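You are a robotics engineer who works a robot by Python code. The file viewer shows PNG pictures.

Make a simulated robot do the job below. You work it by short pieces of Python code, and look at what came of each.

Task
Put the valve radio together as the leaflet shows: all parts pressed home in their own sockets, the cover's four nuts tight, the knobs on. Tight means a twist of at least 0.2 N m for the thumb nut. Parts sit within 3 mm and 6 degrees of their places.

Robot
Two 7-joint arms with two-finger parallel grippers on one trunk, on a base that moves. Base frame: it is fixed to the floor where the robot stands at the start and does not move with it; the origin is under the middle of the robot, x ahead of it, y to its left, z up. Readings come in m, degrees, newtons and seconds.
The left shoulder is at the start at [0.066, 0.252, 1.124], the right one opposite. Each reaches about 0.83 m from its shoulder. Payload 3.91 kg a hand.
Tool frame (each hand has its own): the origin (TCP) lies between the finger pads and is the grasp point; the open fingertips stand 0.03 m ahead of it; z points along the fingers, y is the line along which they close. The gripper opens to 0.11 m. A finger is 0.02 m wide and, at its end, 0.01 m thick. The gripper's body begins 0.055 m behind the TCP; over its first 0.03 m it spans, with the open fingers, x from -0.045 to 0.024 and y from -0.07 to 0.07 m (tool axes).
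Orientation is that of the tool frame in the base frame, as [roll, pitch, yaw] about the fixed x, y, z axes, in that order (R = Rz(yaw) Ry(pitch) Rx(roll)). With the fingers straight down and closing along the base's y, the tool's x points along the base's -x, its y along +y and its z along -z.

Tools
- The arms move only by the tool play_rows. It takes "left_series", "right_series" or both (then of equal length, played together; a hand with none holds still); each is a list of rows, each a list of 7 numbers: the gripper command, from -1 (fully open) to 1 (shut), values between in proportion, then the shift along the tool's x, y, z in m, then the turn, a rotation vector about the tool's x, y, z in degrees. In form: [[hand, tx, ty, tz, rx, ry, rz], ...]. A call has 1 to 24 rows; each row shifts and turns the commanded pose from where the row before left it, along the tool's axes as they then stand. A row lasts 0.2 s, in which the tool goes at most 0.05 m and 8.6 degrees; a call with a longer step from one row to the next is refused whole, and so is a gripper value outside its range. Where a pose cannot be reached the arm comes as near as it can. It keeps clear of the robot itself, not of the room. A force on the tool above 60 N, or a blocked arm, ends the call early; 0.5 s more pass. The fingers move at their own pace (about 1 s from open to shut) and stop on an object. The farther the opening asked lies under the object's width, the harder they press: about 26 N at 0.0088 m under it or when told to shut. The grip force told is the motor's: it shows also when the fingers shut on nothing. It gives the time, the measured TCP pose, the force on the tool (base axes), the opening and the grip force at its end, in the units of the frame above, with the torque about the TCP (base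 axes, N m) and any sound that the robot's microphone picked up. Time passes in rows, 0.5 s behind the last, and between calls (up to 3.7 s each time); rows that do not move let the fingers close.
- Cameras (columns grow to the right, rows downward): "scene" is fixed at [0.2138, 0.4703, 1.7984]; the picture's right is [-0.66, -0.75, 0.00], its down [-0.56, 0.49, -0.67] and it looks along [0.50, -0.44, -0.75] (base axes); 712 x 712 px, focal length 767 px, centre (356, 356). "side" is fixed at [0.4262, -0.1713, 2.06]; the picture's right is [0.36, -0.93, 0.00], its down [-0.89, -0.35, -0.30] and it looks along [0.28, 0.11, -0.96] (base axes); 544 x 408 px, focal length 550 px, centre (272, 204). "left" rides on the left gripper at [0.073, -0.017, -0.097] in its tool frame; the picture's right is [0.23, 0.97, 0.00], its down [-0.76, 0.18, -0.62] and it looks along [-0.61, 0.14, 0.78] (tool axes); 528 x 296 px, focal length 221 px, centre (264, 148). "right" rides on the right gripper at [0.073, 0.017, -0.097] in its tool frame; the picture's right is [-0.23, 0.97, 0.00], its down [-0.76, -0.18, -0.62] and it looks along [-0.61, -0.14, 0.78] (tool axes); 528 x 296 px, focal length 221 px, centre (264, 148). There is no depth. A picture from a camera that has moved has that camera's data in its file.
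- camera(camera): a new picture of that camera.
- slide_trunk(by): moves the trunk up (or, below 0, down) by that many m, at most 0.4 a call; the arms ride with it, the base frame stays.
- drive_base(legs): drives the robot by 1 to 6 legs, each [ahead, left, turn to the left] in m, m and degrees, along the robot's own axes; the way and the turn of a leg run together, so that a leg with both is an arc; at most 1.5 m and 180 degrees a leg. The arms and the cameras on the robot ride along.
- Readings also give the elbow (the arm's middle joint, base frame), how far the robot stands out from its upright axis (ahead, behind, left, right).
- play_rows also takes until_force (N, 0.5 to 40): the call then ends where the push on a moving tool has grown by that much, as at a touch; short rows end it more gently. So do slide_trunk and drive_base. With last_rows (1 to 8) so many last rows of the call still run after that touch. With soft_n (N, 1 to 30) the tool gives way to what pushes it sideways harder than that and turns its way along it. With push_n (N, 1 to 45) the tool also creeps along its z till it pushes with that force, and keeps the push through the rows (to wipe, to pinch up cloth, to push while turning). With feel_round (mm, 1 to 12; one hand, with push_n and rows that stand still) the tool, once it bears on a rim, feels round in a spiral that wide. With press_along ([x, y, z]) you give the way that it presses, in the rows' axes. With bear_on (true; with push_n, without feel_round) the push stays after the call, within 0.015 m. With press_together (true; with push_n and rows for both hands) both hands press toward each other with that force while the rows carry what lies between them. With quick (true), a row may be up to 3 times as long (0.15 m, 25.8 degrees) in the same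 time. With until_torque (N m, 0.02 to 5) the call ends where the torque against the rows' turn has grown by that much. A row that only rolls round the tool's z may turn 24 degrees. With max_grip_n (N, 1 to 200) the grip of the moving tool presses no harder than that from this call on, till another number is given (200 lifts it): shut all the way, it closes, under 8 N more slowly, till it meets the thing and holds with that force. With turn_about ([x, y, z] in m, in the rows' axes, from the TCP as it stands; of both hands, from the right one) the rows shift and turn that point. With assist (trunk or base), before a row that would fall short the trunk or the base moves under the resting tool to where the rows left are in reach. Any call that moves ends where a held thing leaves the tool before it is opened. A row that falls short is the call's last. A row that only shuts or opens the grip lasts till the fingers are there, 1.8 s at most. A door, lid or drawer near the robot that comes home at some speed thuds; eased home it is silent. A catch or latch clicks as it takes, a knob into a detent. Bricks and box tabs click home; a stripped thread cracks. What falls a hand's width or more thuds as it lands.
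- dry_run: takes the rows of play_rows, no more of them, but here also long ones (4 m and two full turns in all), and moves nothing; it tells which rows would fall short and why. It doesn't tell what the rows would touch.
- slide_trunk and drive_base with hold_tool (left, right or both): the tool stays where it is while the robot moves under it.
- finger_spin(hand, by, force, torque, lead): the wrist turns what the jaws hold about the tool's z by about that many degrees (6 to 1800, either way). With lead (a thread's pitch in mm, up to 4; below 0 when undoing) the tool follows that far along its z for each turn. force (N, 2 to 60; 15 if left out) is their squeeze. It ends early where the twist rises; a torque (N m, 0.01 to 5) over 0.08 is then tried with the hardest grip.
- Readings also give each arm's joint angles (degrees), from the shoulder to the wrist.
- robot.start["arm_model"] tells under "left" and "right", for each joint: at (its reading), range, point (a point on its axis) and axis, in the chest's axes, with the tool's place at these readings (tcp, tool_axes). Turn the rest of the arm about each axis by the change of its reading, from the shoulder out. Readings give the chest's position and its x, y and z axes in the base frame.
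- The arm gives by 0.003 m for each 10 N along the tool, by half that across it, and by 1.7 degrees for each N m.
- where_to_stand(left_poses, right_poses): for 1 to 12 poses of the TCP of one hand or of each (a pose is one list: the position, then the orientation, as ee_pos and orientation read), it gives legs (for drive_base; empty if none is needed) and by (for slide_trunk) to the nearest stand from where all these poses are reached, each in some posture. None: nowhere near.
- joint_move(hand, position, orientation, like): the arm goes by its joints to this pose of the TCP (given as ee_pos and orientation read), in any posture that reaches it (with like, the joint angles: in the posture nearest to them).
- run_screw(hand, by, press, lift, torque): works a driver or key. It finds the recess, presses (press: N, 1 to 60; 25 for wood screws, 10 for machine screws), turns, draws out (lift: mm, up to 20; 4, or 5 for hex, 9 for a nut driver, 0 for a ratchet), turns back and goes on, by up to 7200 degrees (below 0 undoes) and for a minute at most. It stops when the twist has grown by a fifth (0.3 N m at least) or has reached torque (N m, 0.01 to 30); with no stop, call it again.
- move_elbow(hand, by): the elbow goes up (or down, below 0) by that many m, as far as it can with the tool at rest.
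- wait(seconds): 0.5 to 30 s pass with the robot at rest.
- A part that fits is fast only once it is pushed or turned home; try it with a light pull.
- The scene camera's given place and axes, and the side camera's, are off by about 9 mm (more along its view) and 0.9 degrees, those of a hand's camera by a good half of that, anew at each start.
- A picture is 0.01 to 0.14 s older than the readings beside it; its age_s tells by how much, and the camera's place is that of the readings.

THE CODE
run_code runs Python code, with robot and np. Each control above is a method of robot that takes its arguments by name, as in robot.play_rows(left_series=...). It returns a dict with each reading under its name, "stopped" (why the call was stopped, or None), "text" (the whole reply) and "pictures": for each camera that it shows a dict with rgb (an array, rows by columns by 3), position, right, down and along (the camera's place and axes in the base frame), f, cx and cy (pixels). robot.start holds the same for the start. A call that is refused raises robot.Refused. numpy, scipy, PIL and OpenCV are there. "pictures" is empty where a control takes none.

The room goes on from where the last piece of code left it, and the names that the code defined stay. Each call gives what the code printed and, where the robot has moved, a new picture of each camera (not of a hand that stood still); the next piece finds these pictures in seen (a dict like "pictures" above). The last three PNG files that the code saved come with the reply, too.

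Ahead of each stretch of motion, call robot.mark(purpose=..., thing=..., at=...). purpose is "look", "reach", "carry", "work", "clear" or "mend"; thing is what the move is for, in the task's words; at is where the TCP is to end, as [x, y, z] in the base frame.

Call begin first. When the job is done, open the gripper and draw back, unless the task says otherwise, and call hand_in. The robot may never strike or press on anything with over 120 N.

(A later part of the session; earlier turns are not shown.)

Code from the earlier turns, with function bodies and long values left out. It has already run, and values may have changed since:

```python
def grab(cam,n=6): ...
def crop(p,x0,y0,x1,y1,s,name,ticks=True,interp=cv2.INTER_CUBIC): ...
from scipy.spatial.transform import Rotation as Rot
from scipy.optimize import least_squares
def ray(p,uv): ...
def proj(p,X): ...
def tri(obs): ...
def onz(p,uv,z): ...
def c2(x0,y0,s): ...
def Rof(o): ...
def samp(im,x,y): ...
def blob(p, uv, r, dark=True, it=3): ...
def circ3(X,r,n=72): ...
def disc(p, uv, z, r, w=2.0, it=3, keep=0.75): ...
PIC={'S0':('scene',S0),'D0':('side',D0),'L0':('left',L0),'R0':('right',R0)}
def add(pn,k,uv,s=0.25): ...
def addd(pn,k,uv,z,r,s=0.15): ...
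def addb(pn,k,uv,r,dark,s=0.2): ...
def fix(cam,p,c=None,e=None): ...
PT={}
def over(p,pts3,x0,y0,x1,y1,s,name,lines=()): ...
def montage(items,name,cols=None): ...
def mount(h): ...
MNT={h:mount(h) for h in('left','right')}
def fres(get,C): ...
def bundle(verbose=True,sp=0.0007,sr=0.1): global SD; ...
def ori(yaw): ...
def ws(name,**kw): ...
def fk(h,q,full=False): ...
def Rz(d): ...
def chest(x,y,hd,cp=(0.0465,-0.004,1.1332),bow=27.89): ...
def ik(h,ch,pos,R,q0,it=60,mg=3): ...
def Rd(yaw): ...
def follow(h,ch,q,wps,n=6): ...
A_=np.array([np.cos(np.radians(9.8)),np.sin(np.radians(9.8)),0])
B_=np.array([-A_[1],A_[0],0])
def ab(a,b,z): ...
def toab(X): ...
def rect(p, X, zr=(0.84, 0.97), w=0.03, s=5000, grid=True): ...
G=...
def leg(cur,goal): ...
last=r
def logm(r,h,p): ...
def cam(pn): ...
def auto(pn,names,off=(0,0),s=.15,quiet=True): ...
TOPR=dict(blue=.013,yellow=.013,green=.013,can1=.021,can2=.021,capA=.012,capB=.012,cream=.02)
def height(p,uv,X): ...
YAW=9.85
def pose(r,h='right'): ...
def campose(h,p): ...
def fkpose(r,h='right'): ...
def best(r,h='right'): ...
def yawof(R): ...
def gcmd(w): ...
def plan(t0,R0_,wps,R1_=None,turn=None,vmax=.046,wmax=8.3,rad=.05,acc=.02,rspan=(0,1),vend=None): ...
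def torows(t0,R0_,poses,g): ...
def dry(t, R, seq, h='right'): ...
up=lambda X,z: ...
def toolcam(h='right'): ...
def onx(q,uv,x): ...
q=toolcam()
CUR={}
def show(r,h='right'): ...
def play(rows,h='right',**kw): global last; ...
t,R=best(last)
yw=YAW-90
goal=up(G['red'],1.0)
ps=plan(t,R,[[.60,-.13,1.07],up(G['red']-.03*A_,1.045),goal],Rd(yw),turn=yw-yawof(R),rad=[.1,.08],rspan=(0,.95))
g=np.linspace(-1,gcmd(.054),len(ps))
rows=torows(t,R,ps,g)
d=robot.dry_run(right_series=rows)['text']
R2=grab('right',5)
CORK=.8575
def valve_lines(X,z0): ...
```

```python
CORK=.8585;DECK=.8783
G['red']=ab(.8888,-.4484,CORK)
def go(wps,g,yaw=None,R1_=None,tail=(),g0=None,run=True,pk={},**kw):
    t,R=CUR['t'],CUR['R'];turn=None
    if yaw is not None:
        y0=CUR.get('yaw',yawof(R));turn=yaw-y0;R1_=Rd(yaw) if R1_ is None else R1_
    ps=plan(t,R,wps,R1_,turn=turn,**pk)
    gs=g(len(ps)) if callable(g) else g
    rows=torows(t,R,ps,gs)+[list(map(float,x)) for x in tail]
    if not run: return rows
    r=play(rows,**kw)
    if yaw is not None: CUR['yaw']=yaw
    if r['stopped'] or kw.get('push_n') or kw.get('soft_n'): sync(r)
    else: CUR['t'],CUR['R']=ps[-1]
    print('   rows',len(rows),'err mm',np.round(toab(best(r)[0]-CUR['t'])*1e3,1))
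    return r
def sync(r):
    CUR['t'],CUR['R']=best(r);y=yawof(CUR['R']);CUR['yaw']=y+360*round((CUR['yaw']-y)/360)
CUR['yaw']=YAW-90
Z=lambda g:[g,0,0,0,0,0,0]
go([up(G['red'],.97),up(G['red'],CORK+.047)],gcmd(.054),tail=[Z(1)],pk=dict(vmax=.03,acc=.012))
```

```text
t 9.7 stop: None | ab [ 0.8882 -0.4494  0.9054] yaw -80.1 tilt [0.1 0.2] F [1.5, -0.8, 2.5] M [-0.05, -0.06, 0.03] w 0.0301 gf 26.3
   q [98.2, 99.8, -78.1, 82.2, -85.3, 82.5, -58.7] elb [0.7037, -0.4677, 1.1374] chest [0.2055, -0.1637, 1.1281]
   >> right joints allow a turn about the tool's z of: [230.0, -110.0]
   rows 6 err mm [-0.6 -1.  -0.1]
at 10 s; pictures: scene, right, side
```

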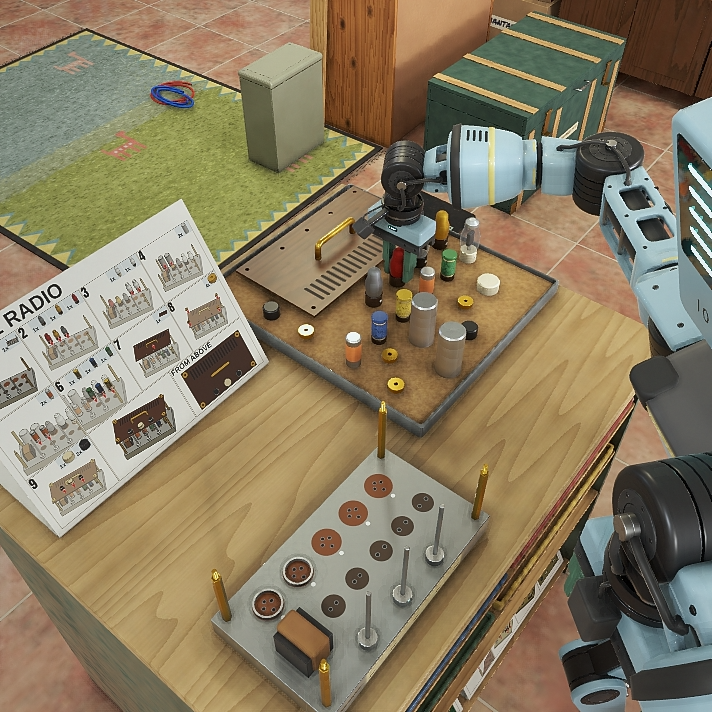

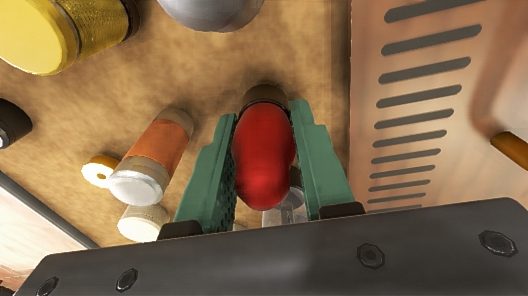

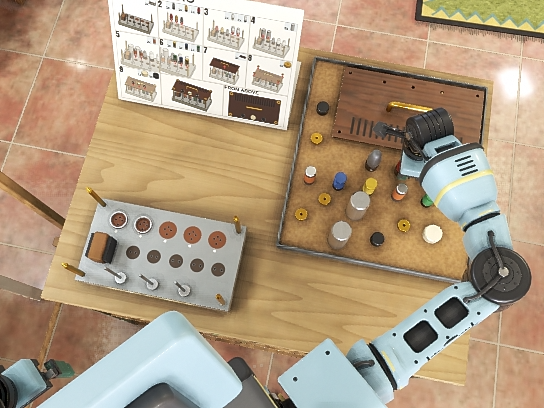

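```python
R3=grab('right',4);PIC['R3']=('right',R3);logm(last,'right',R3);PICK=dict(t=best(last)[0],R=best(last)[1],cmd=CUR['t'].copy())
def Vs(i): return up(PT['V3']+(PT['V3']-PT['V5'])/2*(3-i),PT['V3'][2])
print(toab(Vs(1)),toab(PT['ring1']))
robot.mark(purpose='carry',thing='red valve',at=[float(x) for x in up(Vs(1),DECK+.047)])
wps=[up(G['red'],1.045),up(Vs(1)+.03*A_-.05*B_,1.045),up(Vs(1),.99)]
rows=go(wps,1,run=False,pk=dict(rad=[.06,.06],acc=.014));print(len(rows),robot.dry_run(right_series=rows[:24])['text'])
go(wps,1,pk=dict(rad=[.06,.06],acc=.014))
```

```text
[0.6398 0.1534 0.8783] [0.6396 0.1536 0.8825]
20 every row is in reach
t 14.1 stop: None | ab [0.6402 0.1554 0.991 ] yaw -80.1 tilt [0.1 0.1] F [-0.5, -0.7, -0.7] M [0.03, -0.02, -0.01] w 0.0301 gf 26.2
   q [122.4, 18.1, -84.9, 65.7, -89.1, 97.2, 6.7] elb [0.6645, -0.0398, 1.1418] chest [0.2056, -0.1615, 1.1263]
   >> right joints allow a turn about the tool's z of: [160.0, -170.0]
   rows 20 err mm [0.4 2.  1. ]
at 14 s; pictures: scene, right, side
```

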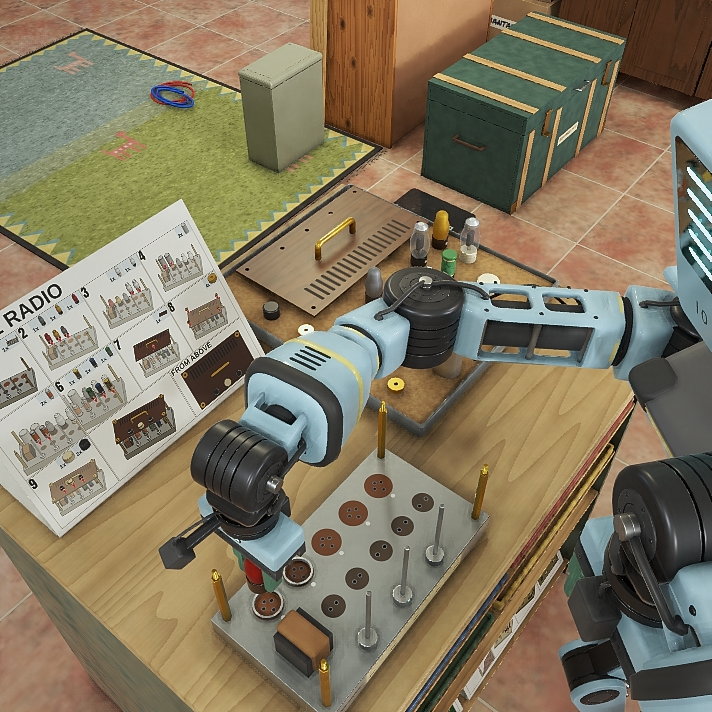

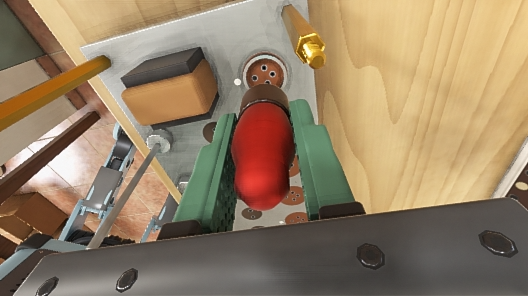

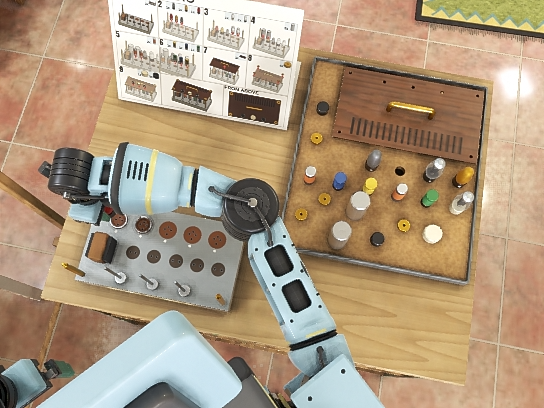

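```python
R4=grab('right',5);S4=grab('scene',5);PIC['R4']=('right',R4);print(logm(last,'right',R4))
# hole pattern from the scene picture
S=cam('S1');HP=[]
for k in ('V3','V4','V5'):
    h=[]
    for da,db in ((-.0105,0),(.008,0),(0,.008),(0,-.008)):
        uv=blob(S,proj(S,PT[k]+da*A_+db*B_),2.2,True);h.append(toab(onz(S,uv,PT[k][2])-PT[k])[:2])
    HP.append(h)
print(np.array(HP)*1e3);HP=np.mean(HP,0)
for k in ('C1','C2','C3','C4','C5'):
    print(k,[np.round(toab(onz(S,blob(S,proj(S,PT[k]+s*(.006 if k<'C3' else .008)*B_),2.2,True),PT[k][2])-PT[k])[:2]*1e3,1) for s in (1,-1)])
tc,Rc=campose('right',R4)
def tool2w(Xs,t=None,R=None): return np.array(Xs)@Rc.T+tc
hold=lambda x,y,z,r: tool2w(circ3([x,y,z],r))
over(cam('R4'),{str(i):Vs(1)+h[0]*A_+h[1]*B_ for i,h in enumerate(HP)}|{'d1':PT['d1']},210,30,320,140,10,'a.png',[circ3(PT['ring1'],.0205),hold(0,0,.047,.015),hold(0,0,.024,.015)])
over(fix('scene',S4),{},215,530,315,630,10,'b.png',[hold(0,0,.047,.015)])
crop(R3,210,60,320,220,7,'c.png')
```

```text
('right', array([ 0.0737,  0.018 , -0.0968]), array([-0.041 , -0.0254,  0.0839]))
[[[-9.4054 -0.0718]
  [ 6.8106 -0.1263]
  [ 0.9089  6.806 ]
  [ 1.1068 -7.0395]]

 [[-9.3866 -0.0779]
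  [ 7.1636 -0.1931]
  [ 0.8916  6.8319]
  [ 1.1051 -7.4214]]

 [[-9.1467 -0.1989]
  [ 6.8944 -0.0332]
  [ 0.635   6.9801]
  [ 1.0136 -7.3833]]]
C1 [array([0.1, 5.1]), array([-0. , -5.6])]
C2 [array([0.1, 5.4]), array([ 0.2, -6. ])]
C3 [array([0.2, 7.6]), array([ 0.2, -7.3])]
C4 [array([-0.2,  7.4]), array([ 0.3, -7.5])]
C5 [array([0.2, 7.5]), array([-0.2, -7.4])]
at 14 s; pictures: a.png, b.png, c.png
```

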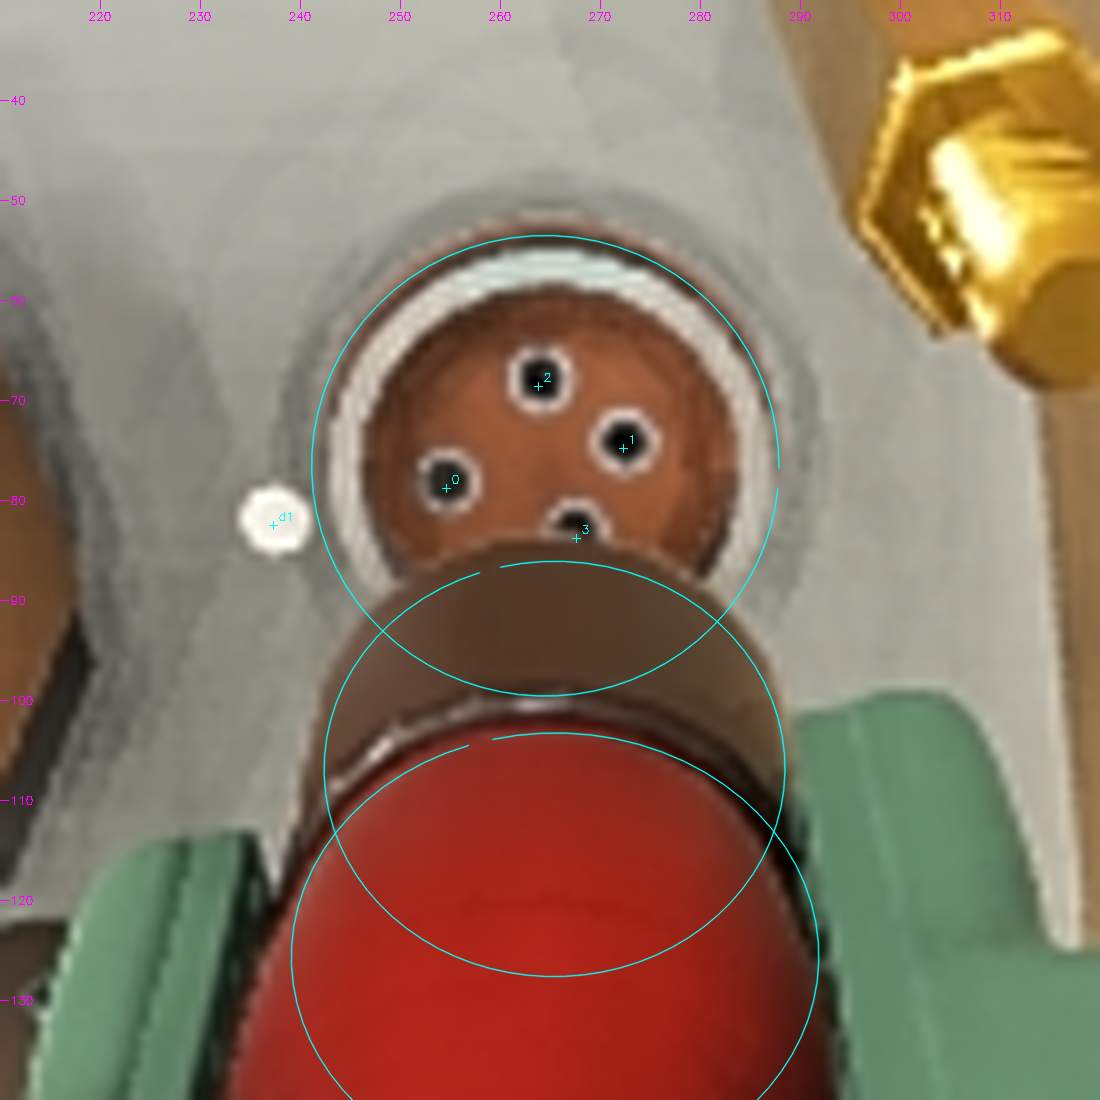

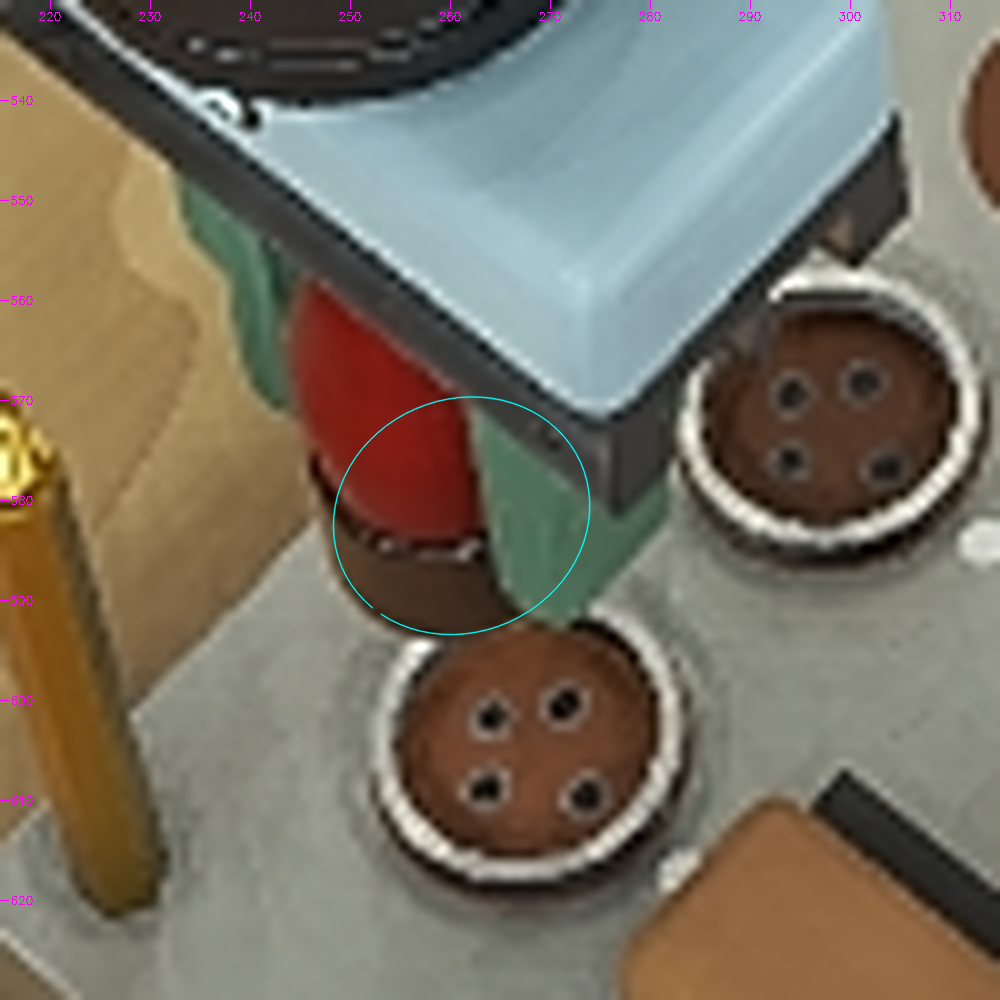

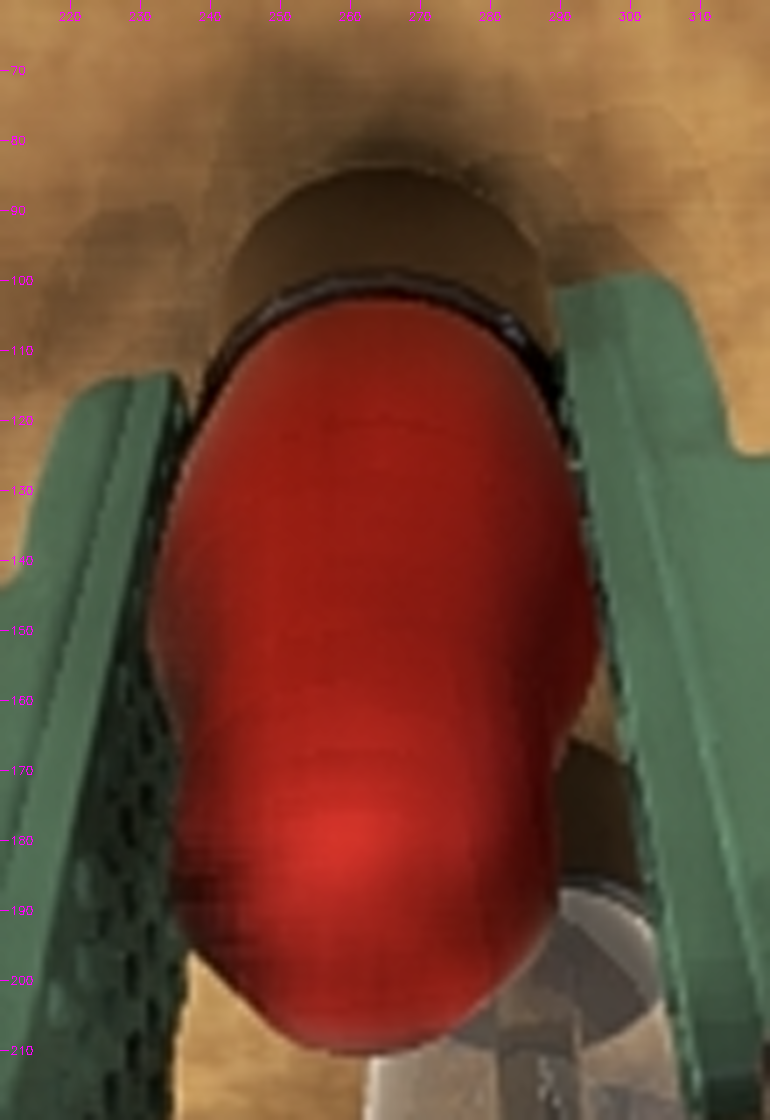

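```python
def tcam(p,h='right'):
    q=toolcam(h);q['rgb']=p['rgb'];return q
def arcfit(q,X,r,a0=-70,a1=70,w=3.0,it=4,fitr=False,ranges=None):
    X=np.array(X,float)
    a=np.radians(np.concatenate([np.linspace(u,v,max(4,int((v-u)/3))) for u,v in (ranges or [(a0,a1)])]))
    C=lambda X,r,a:X+r*np.stack([np.cos(a),np.sin(a),0*a],-1)
    for i in range(it):
        u=proj(q,C(X,r,a));t=proj(q,C(X,r,a+.01))-proj(q,C(X,r,a-.01));n=np.stack([t[:,1],-t[:,0]],-1);n/=np.linalg.norm(n,axis=1)[:,None]
        s=np.arange(-w-.5,w+.51,.125);pp=u[:,None,:]+s[None,:,None]*n[:,None,:];v=samp(q['rgb'],pp[...,0],pp[...,1])
        g=np.linalg.norm(v[:,8:]-v[:,:-8],axis=-1);ss=s[4:-4];gm=g.max(1,keepdims=True);ww=np.clip(g-.6*gm,0,None)+1e-9
        k=g.argmax(1);ww=ww*(np.abs(np.arange(len(ss))[None]-k[:,None])<=8)
        E=u+((ww*ss).sum(1)/ww.sum(1))[:,None]*n
        f=lambda x:((proj(q,C(np.array([x[0],x[1],X[2]]),x[2] if fitr else r,a))-E)*n).sum(1)
        o=least_squares(f,[X[0],X[1]]+([r] if fitr else []),loss='cauchy',f_scale=.25,x_scale=1e-3)
        X[:2]=o.x[:2];r=o.x[2] if fitr else r;w=max(1.2,w*.65)
    return X,r,np.median(np.abs(o.fun))
q=tcam(R4)
for fr in (False,True): print(arcfit(q,[.001,0,.047],.015,-85,65,fitr=fr))
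HP=np.array([[-.0093,0],[.007,0],[.001,.007],[.001,-.007]])
def marks(pn,Xs,rs=.0028,dark=True):
    q=cam(pn);out=[]
    for X in Xs:
        px=q['f']/((X-q['position'])@q['along']);uv=blob(q,proj(q,X),max(2,rs*px),dark);out.append(onz(q,uv,X[2])-X)
    return np.array(out)
e=marks('R4',[Vs(1)+h[0]*A_+h[1]*B_ for h in HP[:3]],.0022);print([toab(x)*1e3 for x in e],toab(marks('R4',[PT['d1']],.0045,False)[0])*1e3)
X,rr,_=arcfit(q,[.001,0,.047],.015,-85,65)
part=tool2w(X);sock=Vs(1)+e.mean(0);d=sock-part;print(toab(d)*1e3)
```

```text
(array([ 0.0015, -0.0001,  0.047 ]), 0.015, np.float64(0.3035013881522828))
(array([ 0.0008, -0.0001,  0.047 ]), np.float64(0.015566693145817649), np.float64(0.17394481838824438))
[array([0.2454, 0.4489, 0.    ]), array([0.1571, 0.4634, 0.    ]), array([0.1229, 0.4549, 0.    ])] [0.3165 0.4606 0.    ]
[ -0.9952  -3.776  -65.5919]
at 14 s; pictures: none, as the robot has not moved
```

```python
X,rr,_=arcfit(q,[.001,0,.047],.0155,-85,65);INH=X.copy()
d=sock-tool2w(X);print(X,toab(d)*1e3)
tgt=CUR['t']+d;SEAT=tgt.copy()
go([tgt+[0,0,.04],tgt+[0,0,.021]],1,pk=dict(vmax=.02,acc=.01,rad=.012))
R5=grab('right',4);PIC['R5']=('right',R5);tc,Rc=campose('right',R5);S5=grab('scene',4)
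over(cam('R5'),{'d1':PT['d1'],'pot1':PT['pot1']},130,30,330,160,6,'a.png',[circ3(PT['ring1'],.0195),tool2w(circ3(INH,.0155))])
over(fix('scene',S5),{},215,540,315,640,10,'b.png',[tool2w(circ3(INH,.0155))])
print(toab(tool2w(INH)-Vs(1))*1e3,toab(marks('R5',[PT['d1']],.0045,False)[0])*1e3,arcfit(tcam(R5),INH,.0155,-85,65))
```

```text
[ 0.0009 -0.0001  0.047 ] [ -0.9952  -3.1417 -65.5913]
t 15.4 stop: None | ab [0.6395 0.151  0.9473] yaw -80.0 tilt [0. 0.] F [0.2, -0.2, -1.0] M [0.01, 0.0, 0.01] w 0.0301 gf 26.0
   q [117.5, 19.5, -86.7, 68.2, -91.5, 92.7, 7.5] elb [0.6708, -0.0463, 1.1219] chest [0.2047, -0.1643, 1.1332]
   >> right joints allow a turn about the tool's z of: [160.0, -180.0]
   rows 4 err mm [0.8 0.8 1.9]
[ 0.611  -1.3283 21.5591] [0.1186 0.623  0.    ] (array([ 0.001, -0.   ,  0.047]), 0.0155, np.float64(0.4392764262798502))
at 15 s; pictures: scene, right, side, a.png, b.png
```

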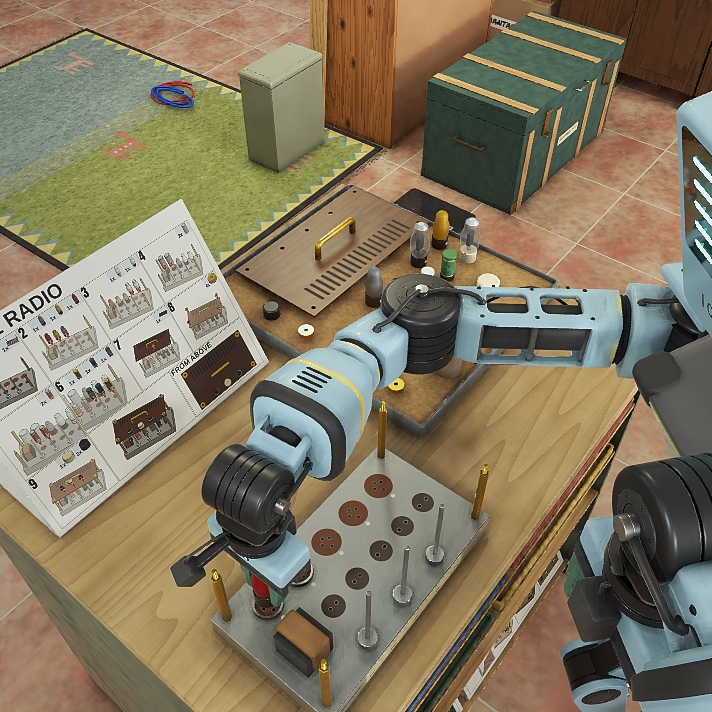

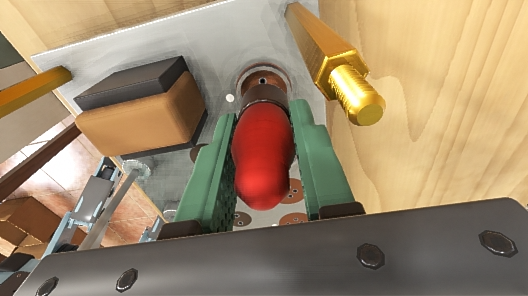

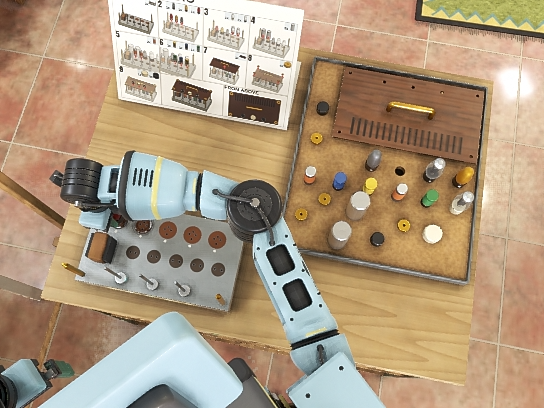

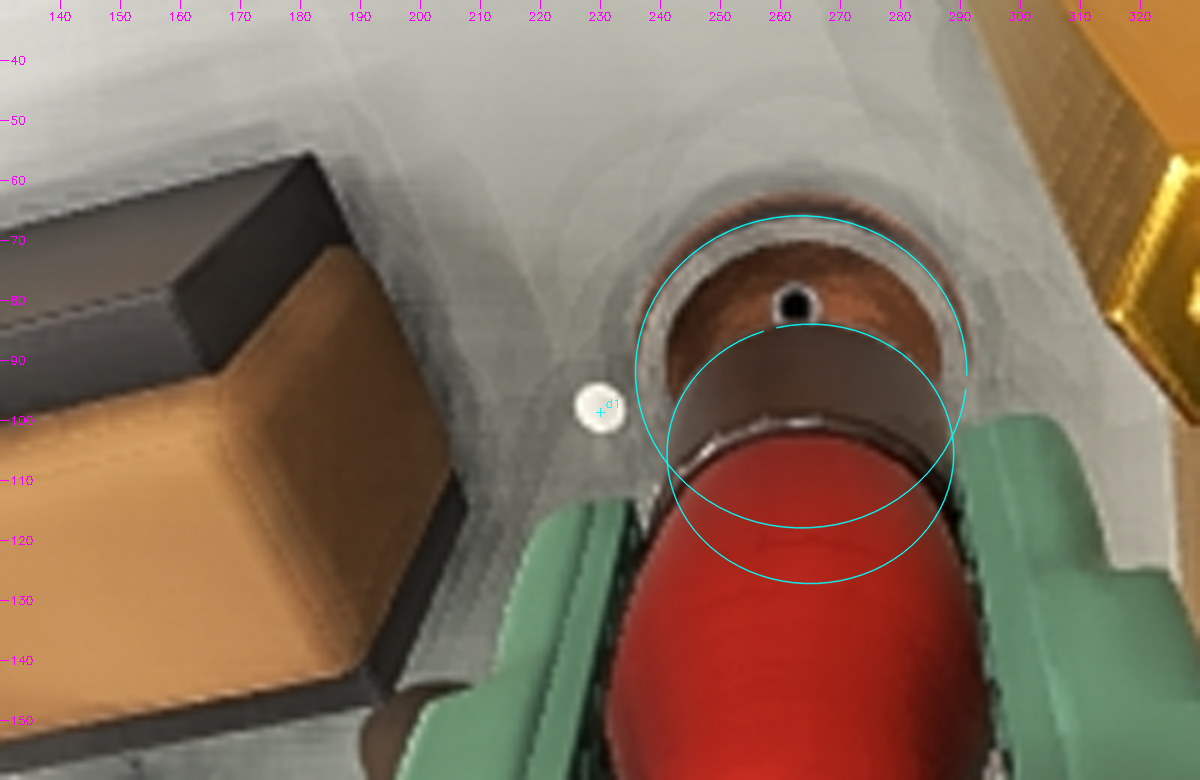

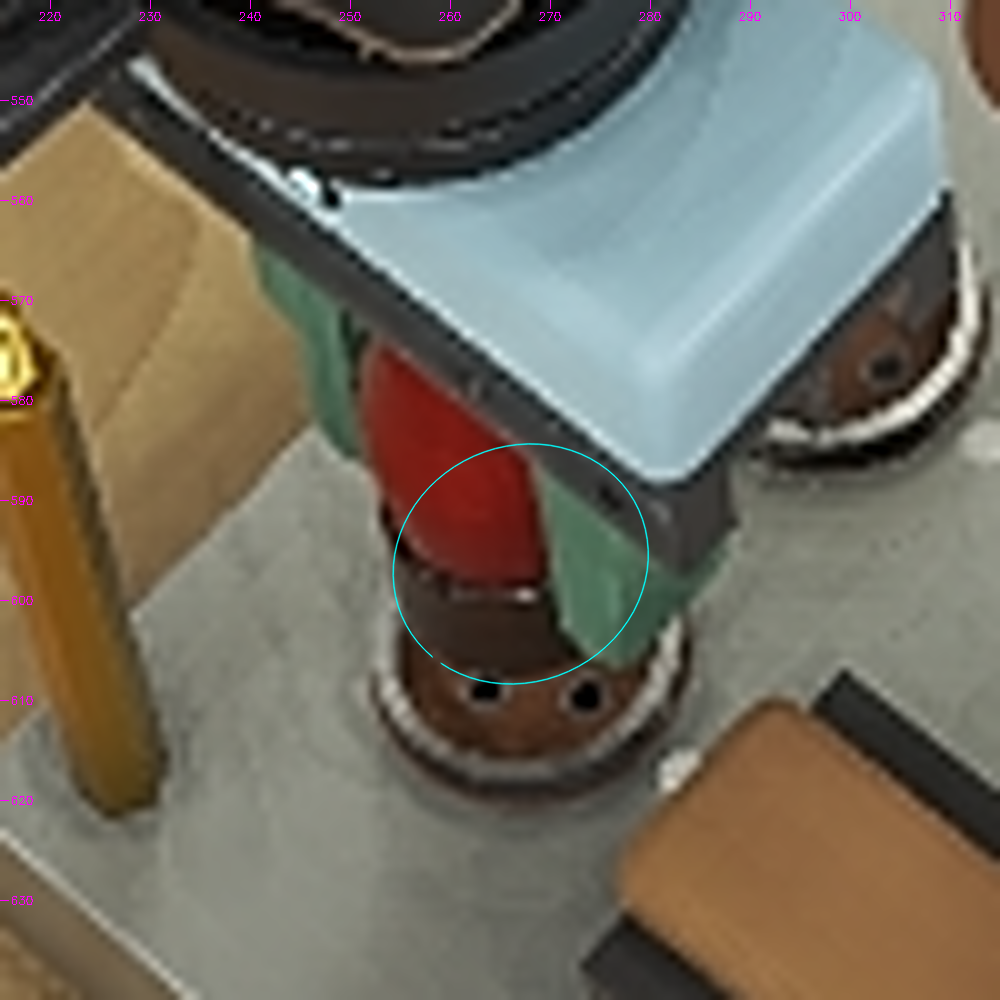

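```python
robot.mark(purpose='work',thing='red valve',at=[float(x) for x in up(Vs(1),DECK+.047)])
def steps(ds,g,**kw):
    # world-frame steps from the commanded pose
    t,R=CUR['t'],CUR['R'];ps=[];p=t.copy()
    for d in ds: p=p+np.array(d,float);ps.append((p,R))
    r=play(torows(t,R,ps,g),**kw)
    if r['stopped'] or kw.get('push_n') or kw.get('soft_n'): sync(r)
    else: CUR['t']=p
    return r
d=ab(-.0005,.0018,0)
steps([d+[0,0,-.003]]+[[0,0,-.003]]*7,1,until_force=6)
print('base above deck mm',(best(last)[0][2]-.047-DECK)*1e3)
```

```text
t 17.4 stop: stopped in row 7 (right hand): the force on the tool changed by as much as was asked; the commanded pose now lies on the row's line, as far along as the tool got | ab [0.6392 0.1518 0.9309] yaw -80.1 tilt [ 0.1 -0.1] F [2.4, -0.7, -2.2] M [-0.09, -0.05, 0.02] w 0.0301 gf 25.9
   q [116.1, 19.1, -87.3, 67.7, -92.4, 91.5, 7.5] elb [0.6652, -0.0403, 1.113] chest [0.205, -0.1645, 1.1331]
   >> right joints allow a turn about the tool's z of: [160.0, -180.0]
   >> stopped in row 7 (right hand): the force on the tool changed by as much as was asked; the commanded pose now lies on the row's line, as far along as the tool got
base above deck mm 5.599999999999938
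at 17 s; pictures: scene, right, side
```

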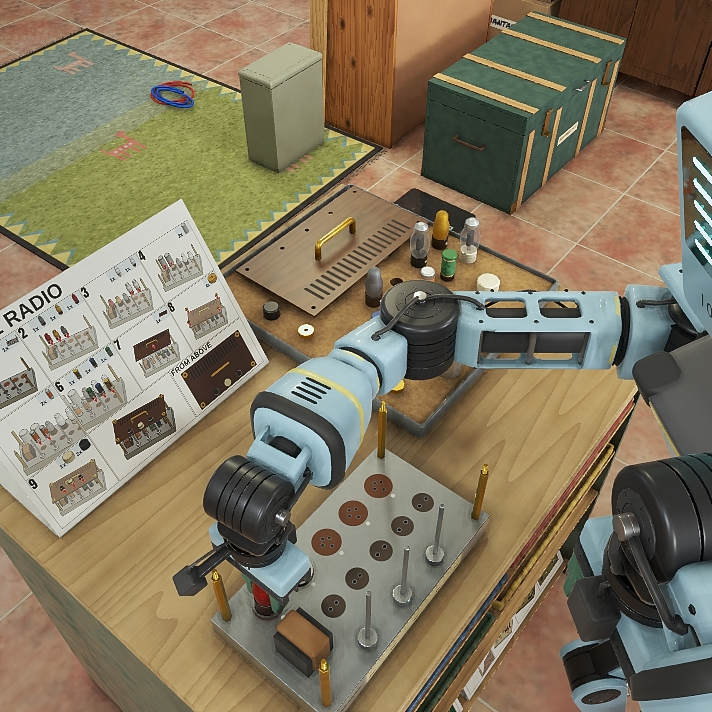

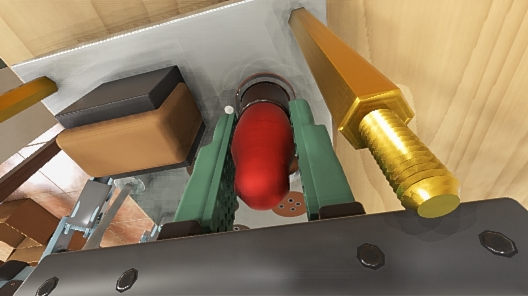

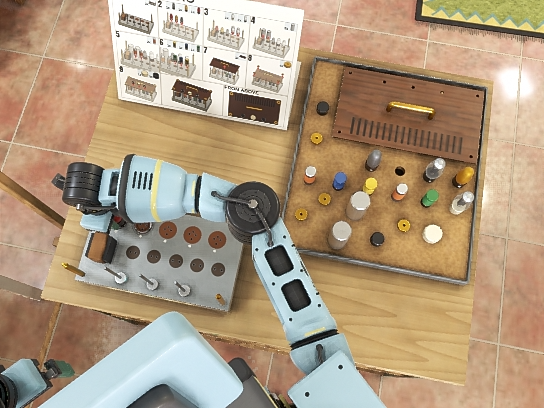

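```python
r=play([Z(1)]*6,push_n=20);sync(r)
print('base above deck mm',(best(last)[0][2]-.047-DECK)*1e3)
R6=grab('right',3);print(arcfit(tcam(R6),INH,.0155,-85,65))
montage([(R5,215,50,315,220,5),(R6,215,50,315,220,5)],'a.png')
```

```text
t 18.8 stop: None | ab [0.639  0.1508 0.9249] yaw -80.3 tilt [-0.1  0.1] F [3.9, -4.0, 19.5] M [-0.19, -0.04, -0.02] w 0.0301 gf 25.9
   q [115.5, 19.0, -87.4, 67.5, -92.9, 90.8, 7.4] elb [0.6638, -0.0428, 1.1124] chest [0.2041, -0.1652, 1.1336]
   >> right joints allow a turn about the tool's z of: [160.0, -180.0]
   >> heard: snap
base above deck mm -0.39999999999995595
(array([ 0.0008, -0.0001,  0.047 ]), 0.0155, np.float64(0.32477032943060613))
at 19 s; pictures: scene, right, side, a.png
```

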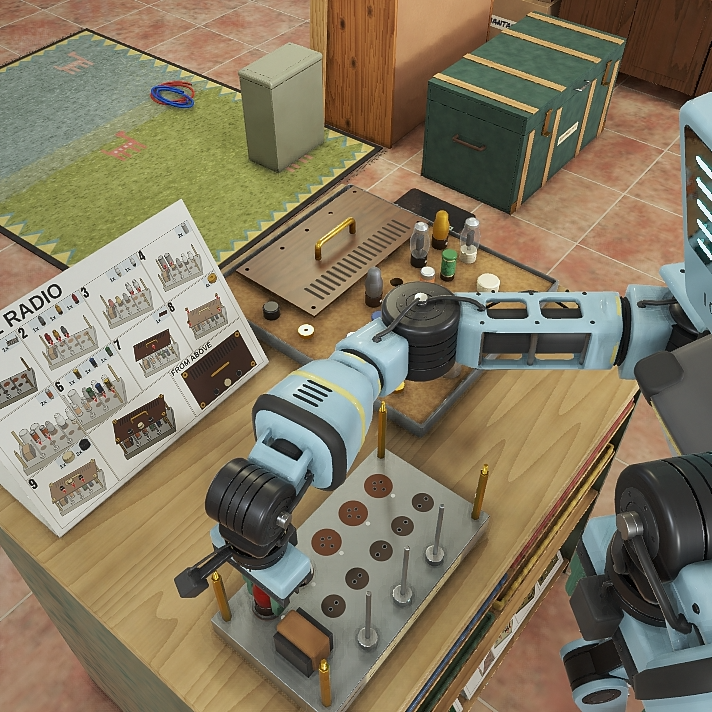

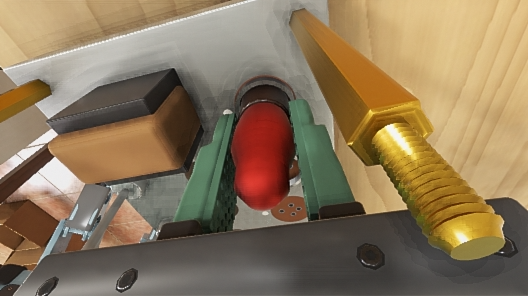

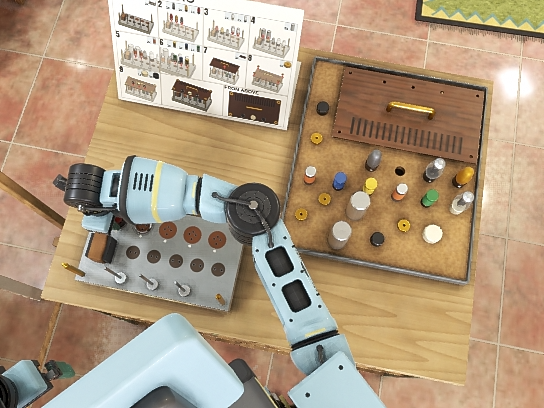

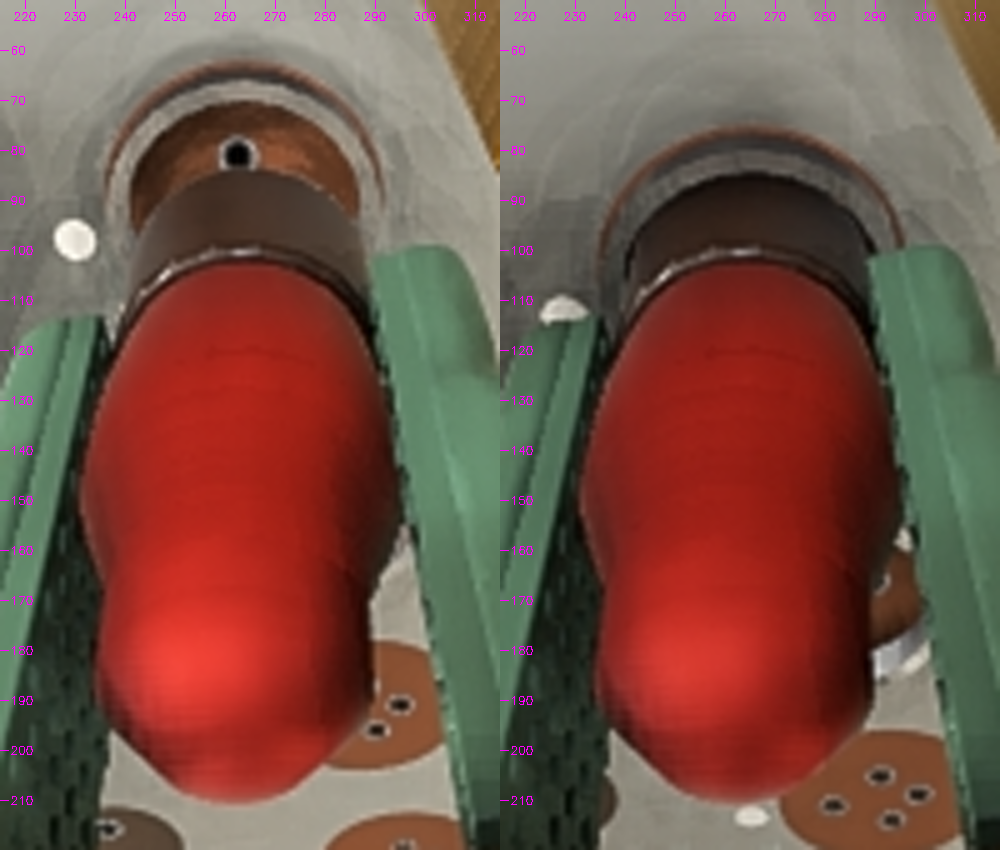

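```python
auto('R4',['d1'],off=(0,-.6));auto('R5',['d1'],off=(0,-.7));auto('R3',['capB'],quiet=False)
bundle(False);DECK=PT['V3'][2]
for k in ('V3','d1','reddot','clrdot','ambdot','greydot','green','yellow','blue','capA','capB'): print(k,toab(PT[k]))
G['amb']=ab(.8886,toab(PT['ambdot'])[1],CORK)
def leave(wopen,zup,wps,wnext,thing,at,yaw=None,rad=None,rspan=(.12,.92),n0=4):
    t=CUR['t'].copy()
    robot.mark(purpose='clear',thing=thing[0],at=[float(x) for x in up(t,zup)])
    pk=dict(rad=rad or [.035]+[.06]*(len(wps)-1),acc=.018,rspan=rspan)
    gf=lambda n:np.r_[[gcmd(wopen)]*n0,np.linspace(gcmd(wopen),gcmd(wnext),5),[gcmd(wnext)]*n][:n]
    rows=go([up(t,zup)]+wps,gf,yaw=yaw,run=False,pk=pk)
    d=robot.dry_run(right_series=merge(rows))['text']
    if not d.startswith('every'): print(d);return None
    play([Z(gcmd(wopen))])
    robot.mark(purpose='reach',thing=thing[1],at=[float(x) for x in at])
    return go([up(t,zup)]+wps,gf,yaw=yaw,pk=pk)
def merge(rows):
    # at most 24 rows for a dry run
    if len(rows)<=24: return rows
    out=[]
    for i in range(0,len(rows),2):
        t=np.zeros(3);R=np.eye(3)
        for r in rows[i:i+2]: t=t+R@np.array(r[1:4]);R=R@Rot.from_rotvec(np.radians(r[4:])).as_matrix()
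        out.append([r[0]]+[float(x) for x in t]+[float(x) for x in np.degrees(Rot.from_matrix(R).as_rotvec())])
    return merge(out)
leave(.041,1.05,[up(G['amb']+.04*B_,1.04),up(G['amb'],.985)],.052,('red valve','amber valve'),up(G['amb'],CORK+.047),yaw=YAW-90)
```

```text
R3 capB [-3.63 -2.89] 0.0125 0.33
V3 [0.6399 0.0418 0.878 ]
d1 [0.6142 0.1538 0.878 ]
reddot [ 0.874  -0.4479  0.8693]
clrdot [ 0.8728 -0.5149  0.8704]
ambdot [ 0.8739 -0.5838  0.8694]
greydot [ 0.8733 -0.3796  0.8693]
green [ 0.8248 -0.5152  0.9128]
yellow [ 0.8248 -0.3796  0.9128]
blue [ 0.825  -0.3113  0.9129]
capA [ 0.8244 -0.2434  0.9173]
capB [ 0.8247 -0.4474  0.9174]
t 20.1 stop: None | ab [0.6393 0.1512 0.9251] yaw -80.0 tilt [ 0.2 -0.2] F [0.4, 0.5, 0.3] M [-0.04, 0.01, 0.03] w 0.0412 gf 0.0
   q [115.6, 19.0, -87.3, 67.4, -92.5, 91.1, 7.2] elb [0.6668, -0.0424, 1.1136] chest [0.2046, -0.1627, 1.1328]
   >> right joints allow a turn about the tool's z of: [160.0, -180.0]
t 25.0 stop: None | ab [ 0.8908 -0.5806  0.9744] yaw -80.0 tilt [ 0.3 -0.2] F [0.0, 0.8, 0.7] M [0.01, 0.01, -0.01] w 0.0517 gf 0.0
   q [119.0, 105.3, -81.8, 67.5, -93.8, 98.5, -79.4] elb [0.681, -0.499, 1.1215] chest [0.2059, -0.1618, 1.128]
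   >> right joints allow a turn about the tool's z of: [250.0, -90.0]
   rows 22 err mm [  2.2   3.2 -10.6]
at 25 s; pictures: scene, right, side
```

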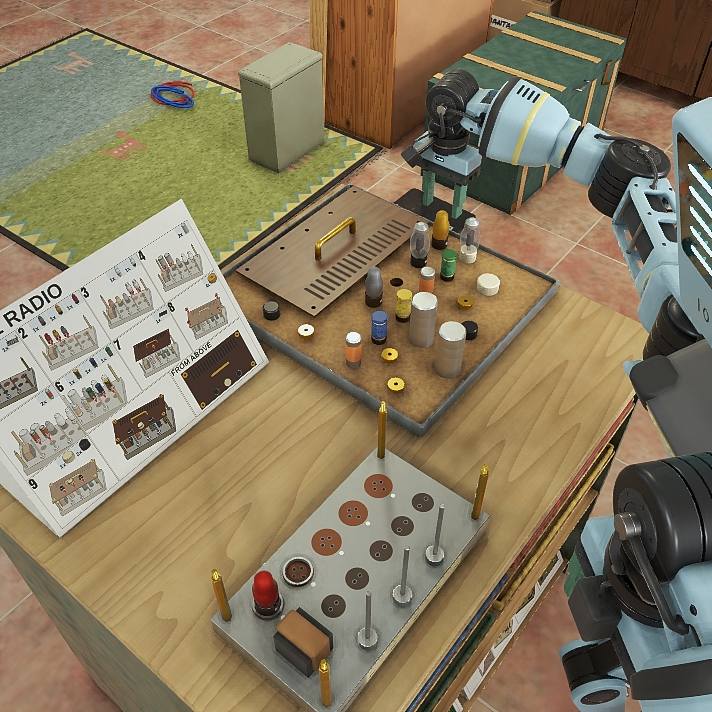

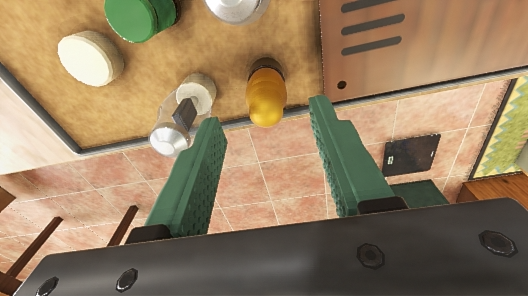

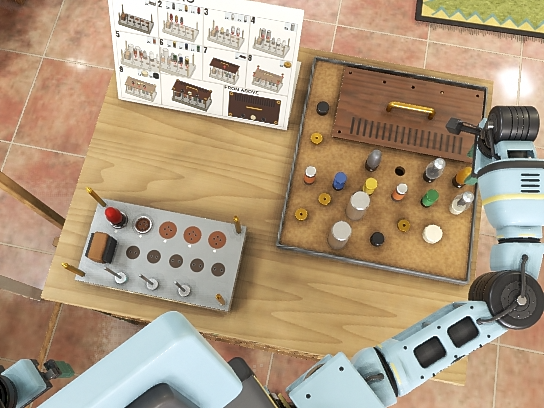

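```python
R7=grab('right',4);PIC['R7']=('right',R7);tc,Rc=campose('right',R7)
print(toab(tc),toab(campose('right',last['pictures']['right'])[0]),toab(pose(last)[0]),toab(fkpose(last)[0]),last['right_orientation'])
print(np.degrees(Rot.from_matrix(Rd(YAW-90).T@Rc).as_rotvec()))
G['wht']=ab(.8248,-.5835,CORK)
over(cam('R7'),{k:PT[k] for k in('hNR','cream','green','ambdot')},40,0,380,170,4,'a.png',valve_lines(G['amb'],CORK)+[circ3(G['wht'],.0155),circ3(up(G['wht'],CORK+.083),.012),circ3(PT['cream'],.02)])
```

```text
Traceback (most recent call last):
  File "code30", line 3, in <module>
    print(toab(tc),toab(campose('right',last['pictures']['right'])[0]),toab(pose(last)[0]),toab(fkpose(last)[0]),last['right_orientation'])
                                        ~~~~~~~~~~~~~~~~^^^^^^^^^
KeyError: 'right'
at 25 s; pictures: none, as the robot has not moved
```

```python
print(last['pictures'].keys(),seen.keys())
print(toab(tc),toab(campose('right',seen['right'])[0]),toab(pose(last)[0]),toab(fkpose(last)[0]),last['right_orientation'])
print(np.degrees(Rot.from_matrix(Rd(YAW-90).T@Rc).as_rotvec()))
G['wht']=ab(.8248,-.5835,CORK)
over(cam('R7'),{k:PT[k] for k in('hNR','cream','green','ambdot')},40,0,380,170,4,'a.png',valve_lines(G['amb'],CORK)+[circ3(G['wht'],.0155),circ3(up(G['wht'],CORK+.083),.012),circ3(PT['cream'],.02)])
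```

```text
dict_keys([]) dict_keys(['scene', 'right', 'left', 'side'])
[ 0.8882 -0.5796  0.9746] [ 0.8882 -0.5796  0.9746] [ 0.8908 -0.5806  0.9744] [ 0.8898 -0.5798  0.9736] [-179.7, 0.2, 100.0]
[ 0.2881 -0.1815  0.0201]
at 25 s; pictures: a.png
```

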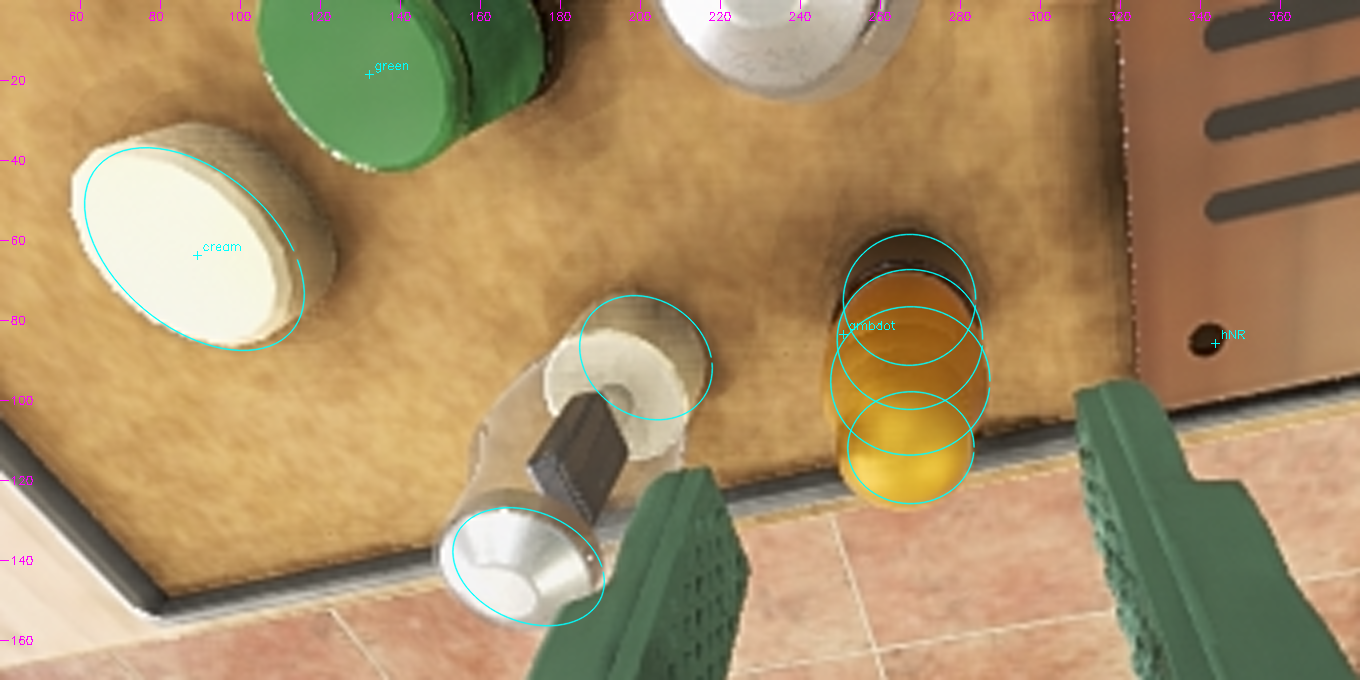

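```python
NP=[7]
def look(n=3):
    global tc,Rc,RP,pn
    RP=grab('right',n);NP[0]+=1;pn='R%d'%NP[0];PIC[pn]=('right',RP);tc,Rc=campose('right',RP)
    t1,R1_=pose(last);t2,R2_=fkpose(last)
    tf=.4*tc+.3*t1+.3*t2;Rf=Rot.from_matrix([Rc,R1_,R2_]).mean([.4,.35,.25]).as_matrix()
    return tf,Rf
def best(r,h='right'):
    t1,R1_=pose(r,h);t2,R2_=fkpose(r,h)
    return (t1+t2)/2,Rot.from_matrix([R1_,R2_]).mean([.6,.4]).as_matrix()
def sync(r):
    CUR['t']=best(r)[0]
def resync(k=1.0):
    tf,Rf=look();CUR['t']=tf
    CUR['R']=CUR['R']@Rot.from_rotvec(k*Rot.from_matrix(CUR['R'].T@Rf).as_rotvec()).as_matrix();return tf
tf=resync()
X,rr,e=arcfit(cam(pn),G['amb'],.0155,YAW+90-75,YAW+90+75);print(toab(X),e,toab(tf-tc)*1e3)
X=X+(tf-tc)*[1,1,0];print(toab(X))
GRIP=dict(h=.047)
go([up(X,.95),up(X,CORK+.047)],gcmd(.052),R1_=Rd(YAW-90),tail=[Z(1)],pk=dict(vmax=.03,acc=.012,rad=.02))
tf,Rf=look();print(toab(tf),arcfit(tcam(RP),[0,0,tf[2]-CORK],.0155,-85,65))
```

```text
[ 0.8878 -0.583   0.8585] 0.12969710829779194 [ 1.2568 -0.3828 -0.3723]
[ 0.8891 -0.5834  0.8585]
t 26.6 stop: None | ab [ 0.89   -0.584   0.9063] yaw -80.0 tilt [ 0.02 -0.  ] F [0.0, -0.4, 0.4] M [-0.03, 0.0, 0.02] w 0.0298 gf 26.1
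   q [115.9, 105.9, -93.1, 67.4, -87.3, 85.3, -79.9] elb [0.6779, -0.5013, 1.1186] chest [0.2059, -0.1616, 1.128]
   >> right joints allow a turn about the tool's z of: [250.0, -90.0]
   rows 5 err mm [ 0.9 -0.6  0.8]
[ 0.89   -0.5842  0.906 ] (array([ 0.0002, -0.0003,  0.0475]), 0.0155, np.float64(0.16183104282497573))
at 27 s; pictures: scene, right, side
```

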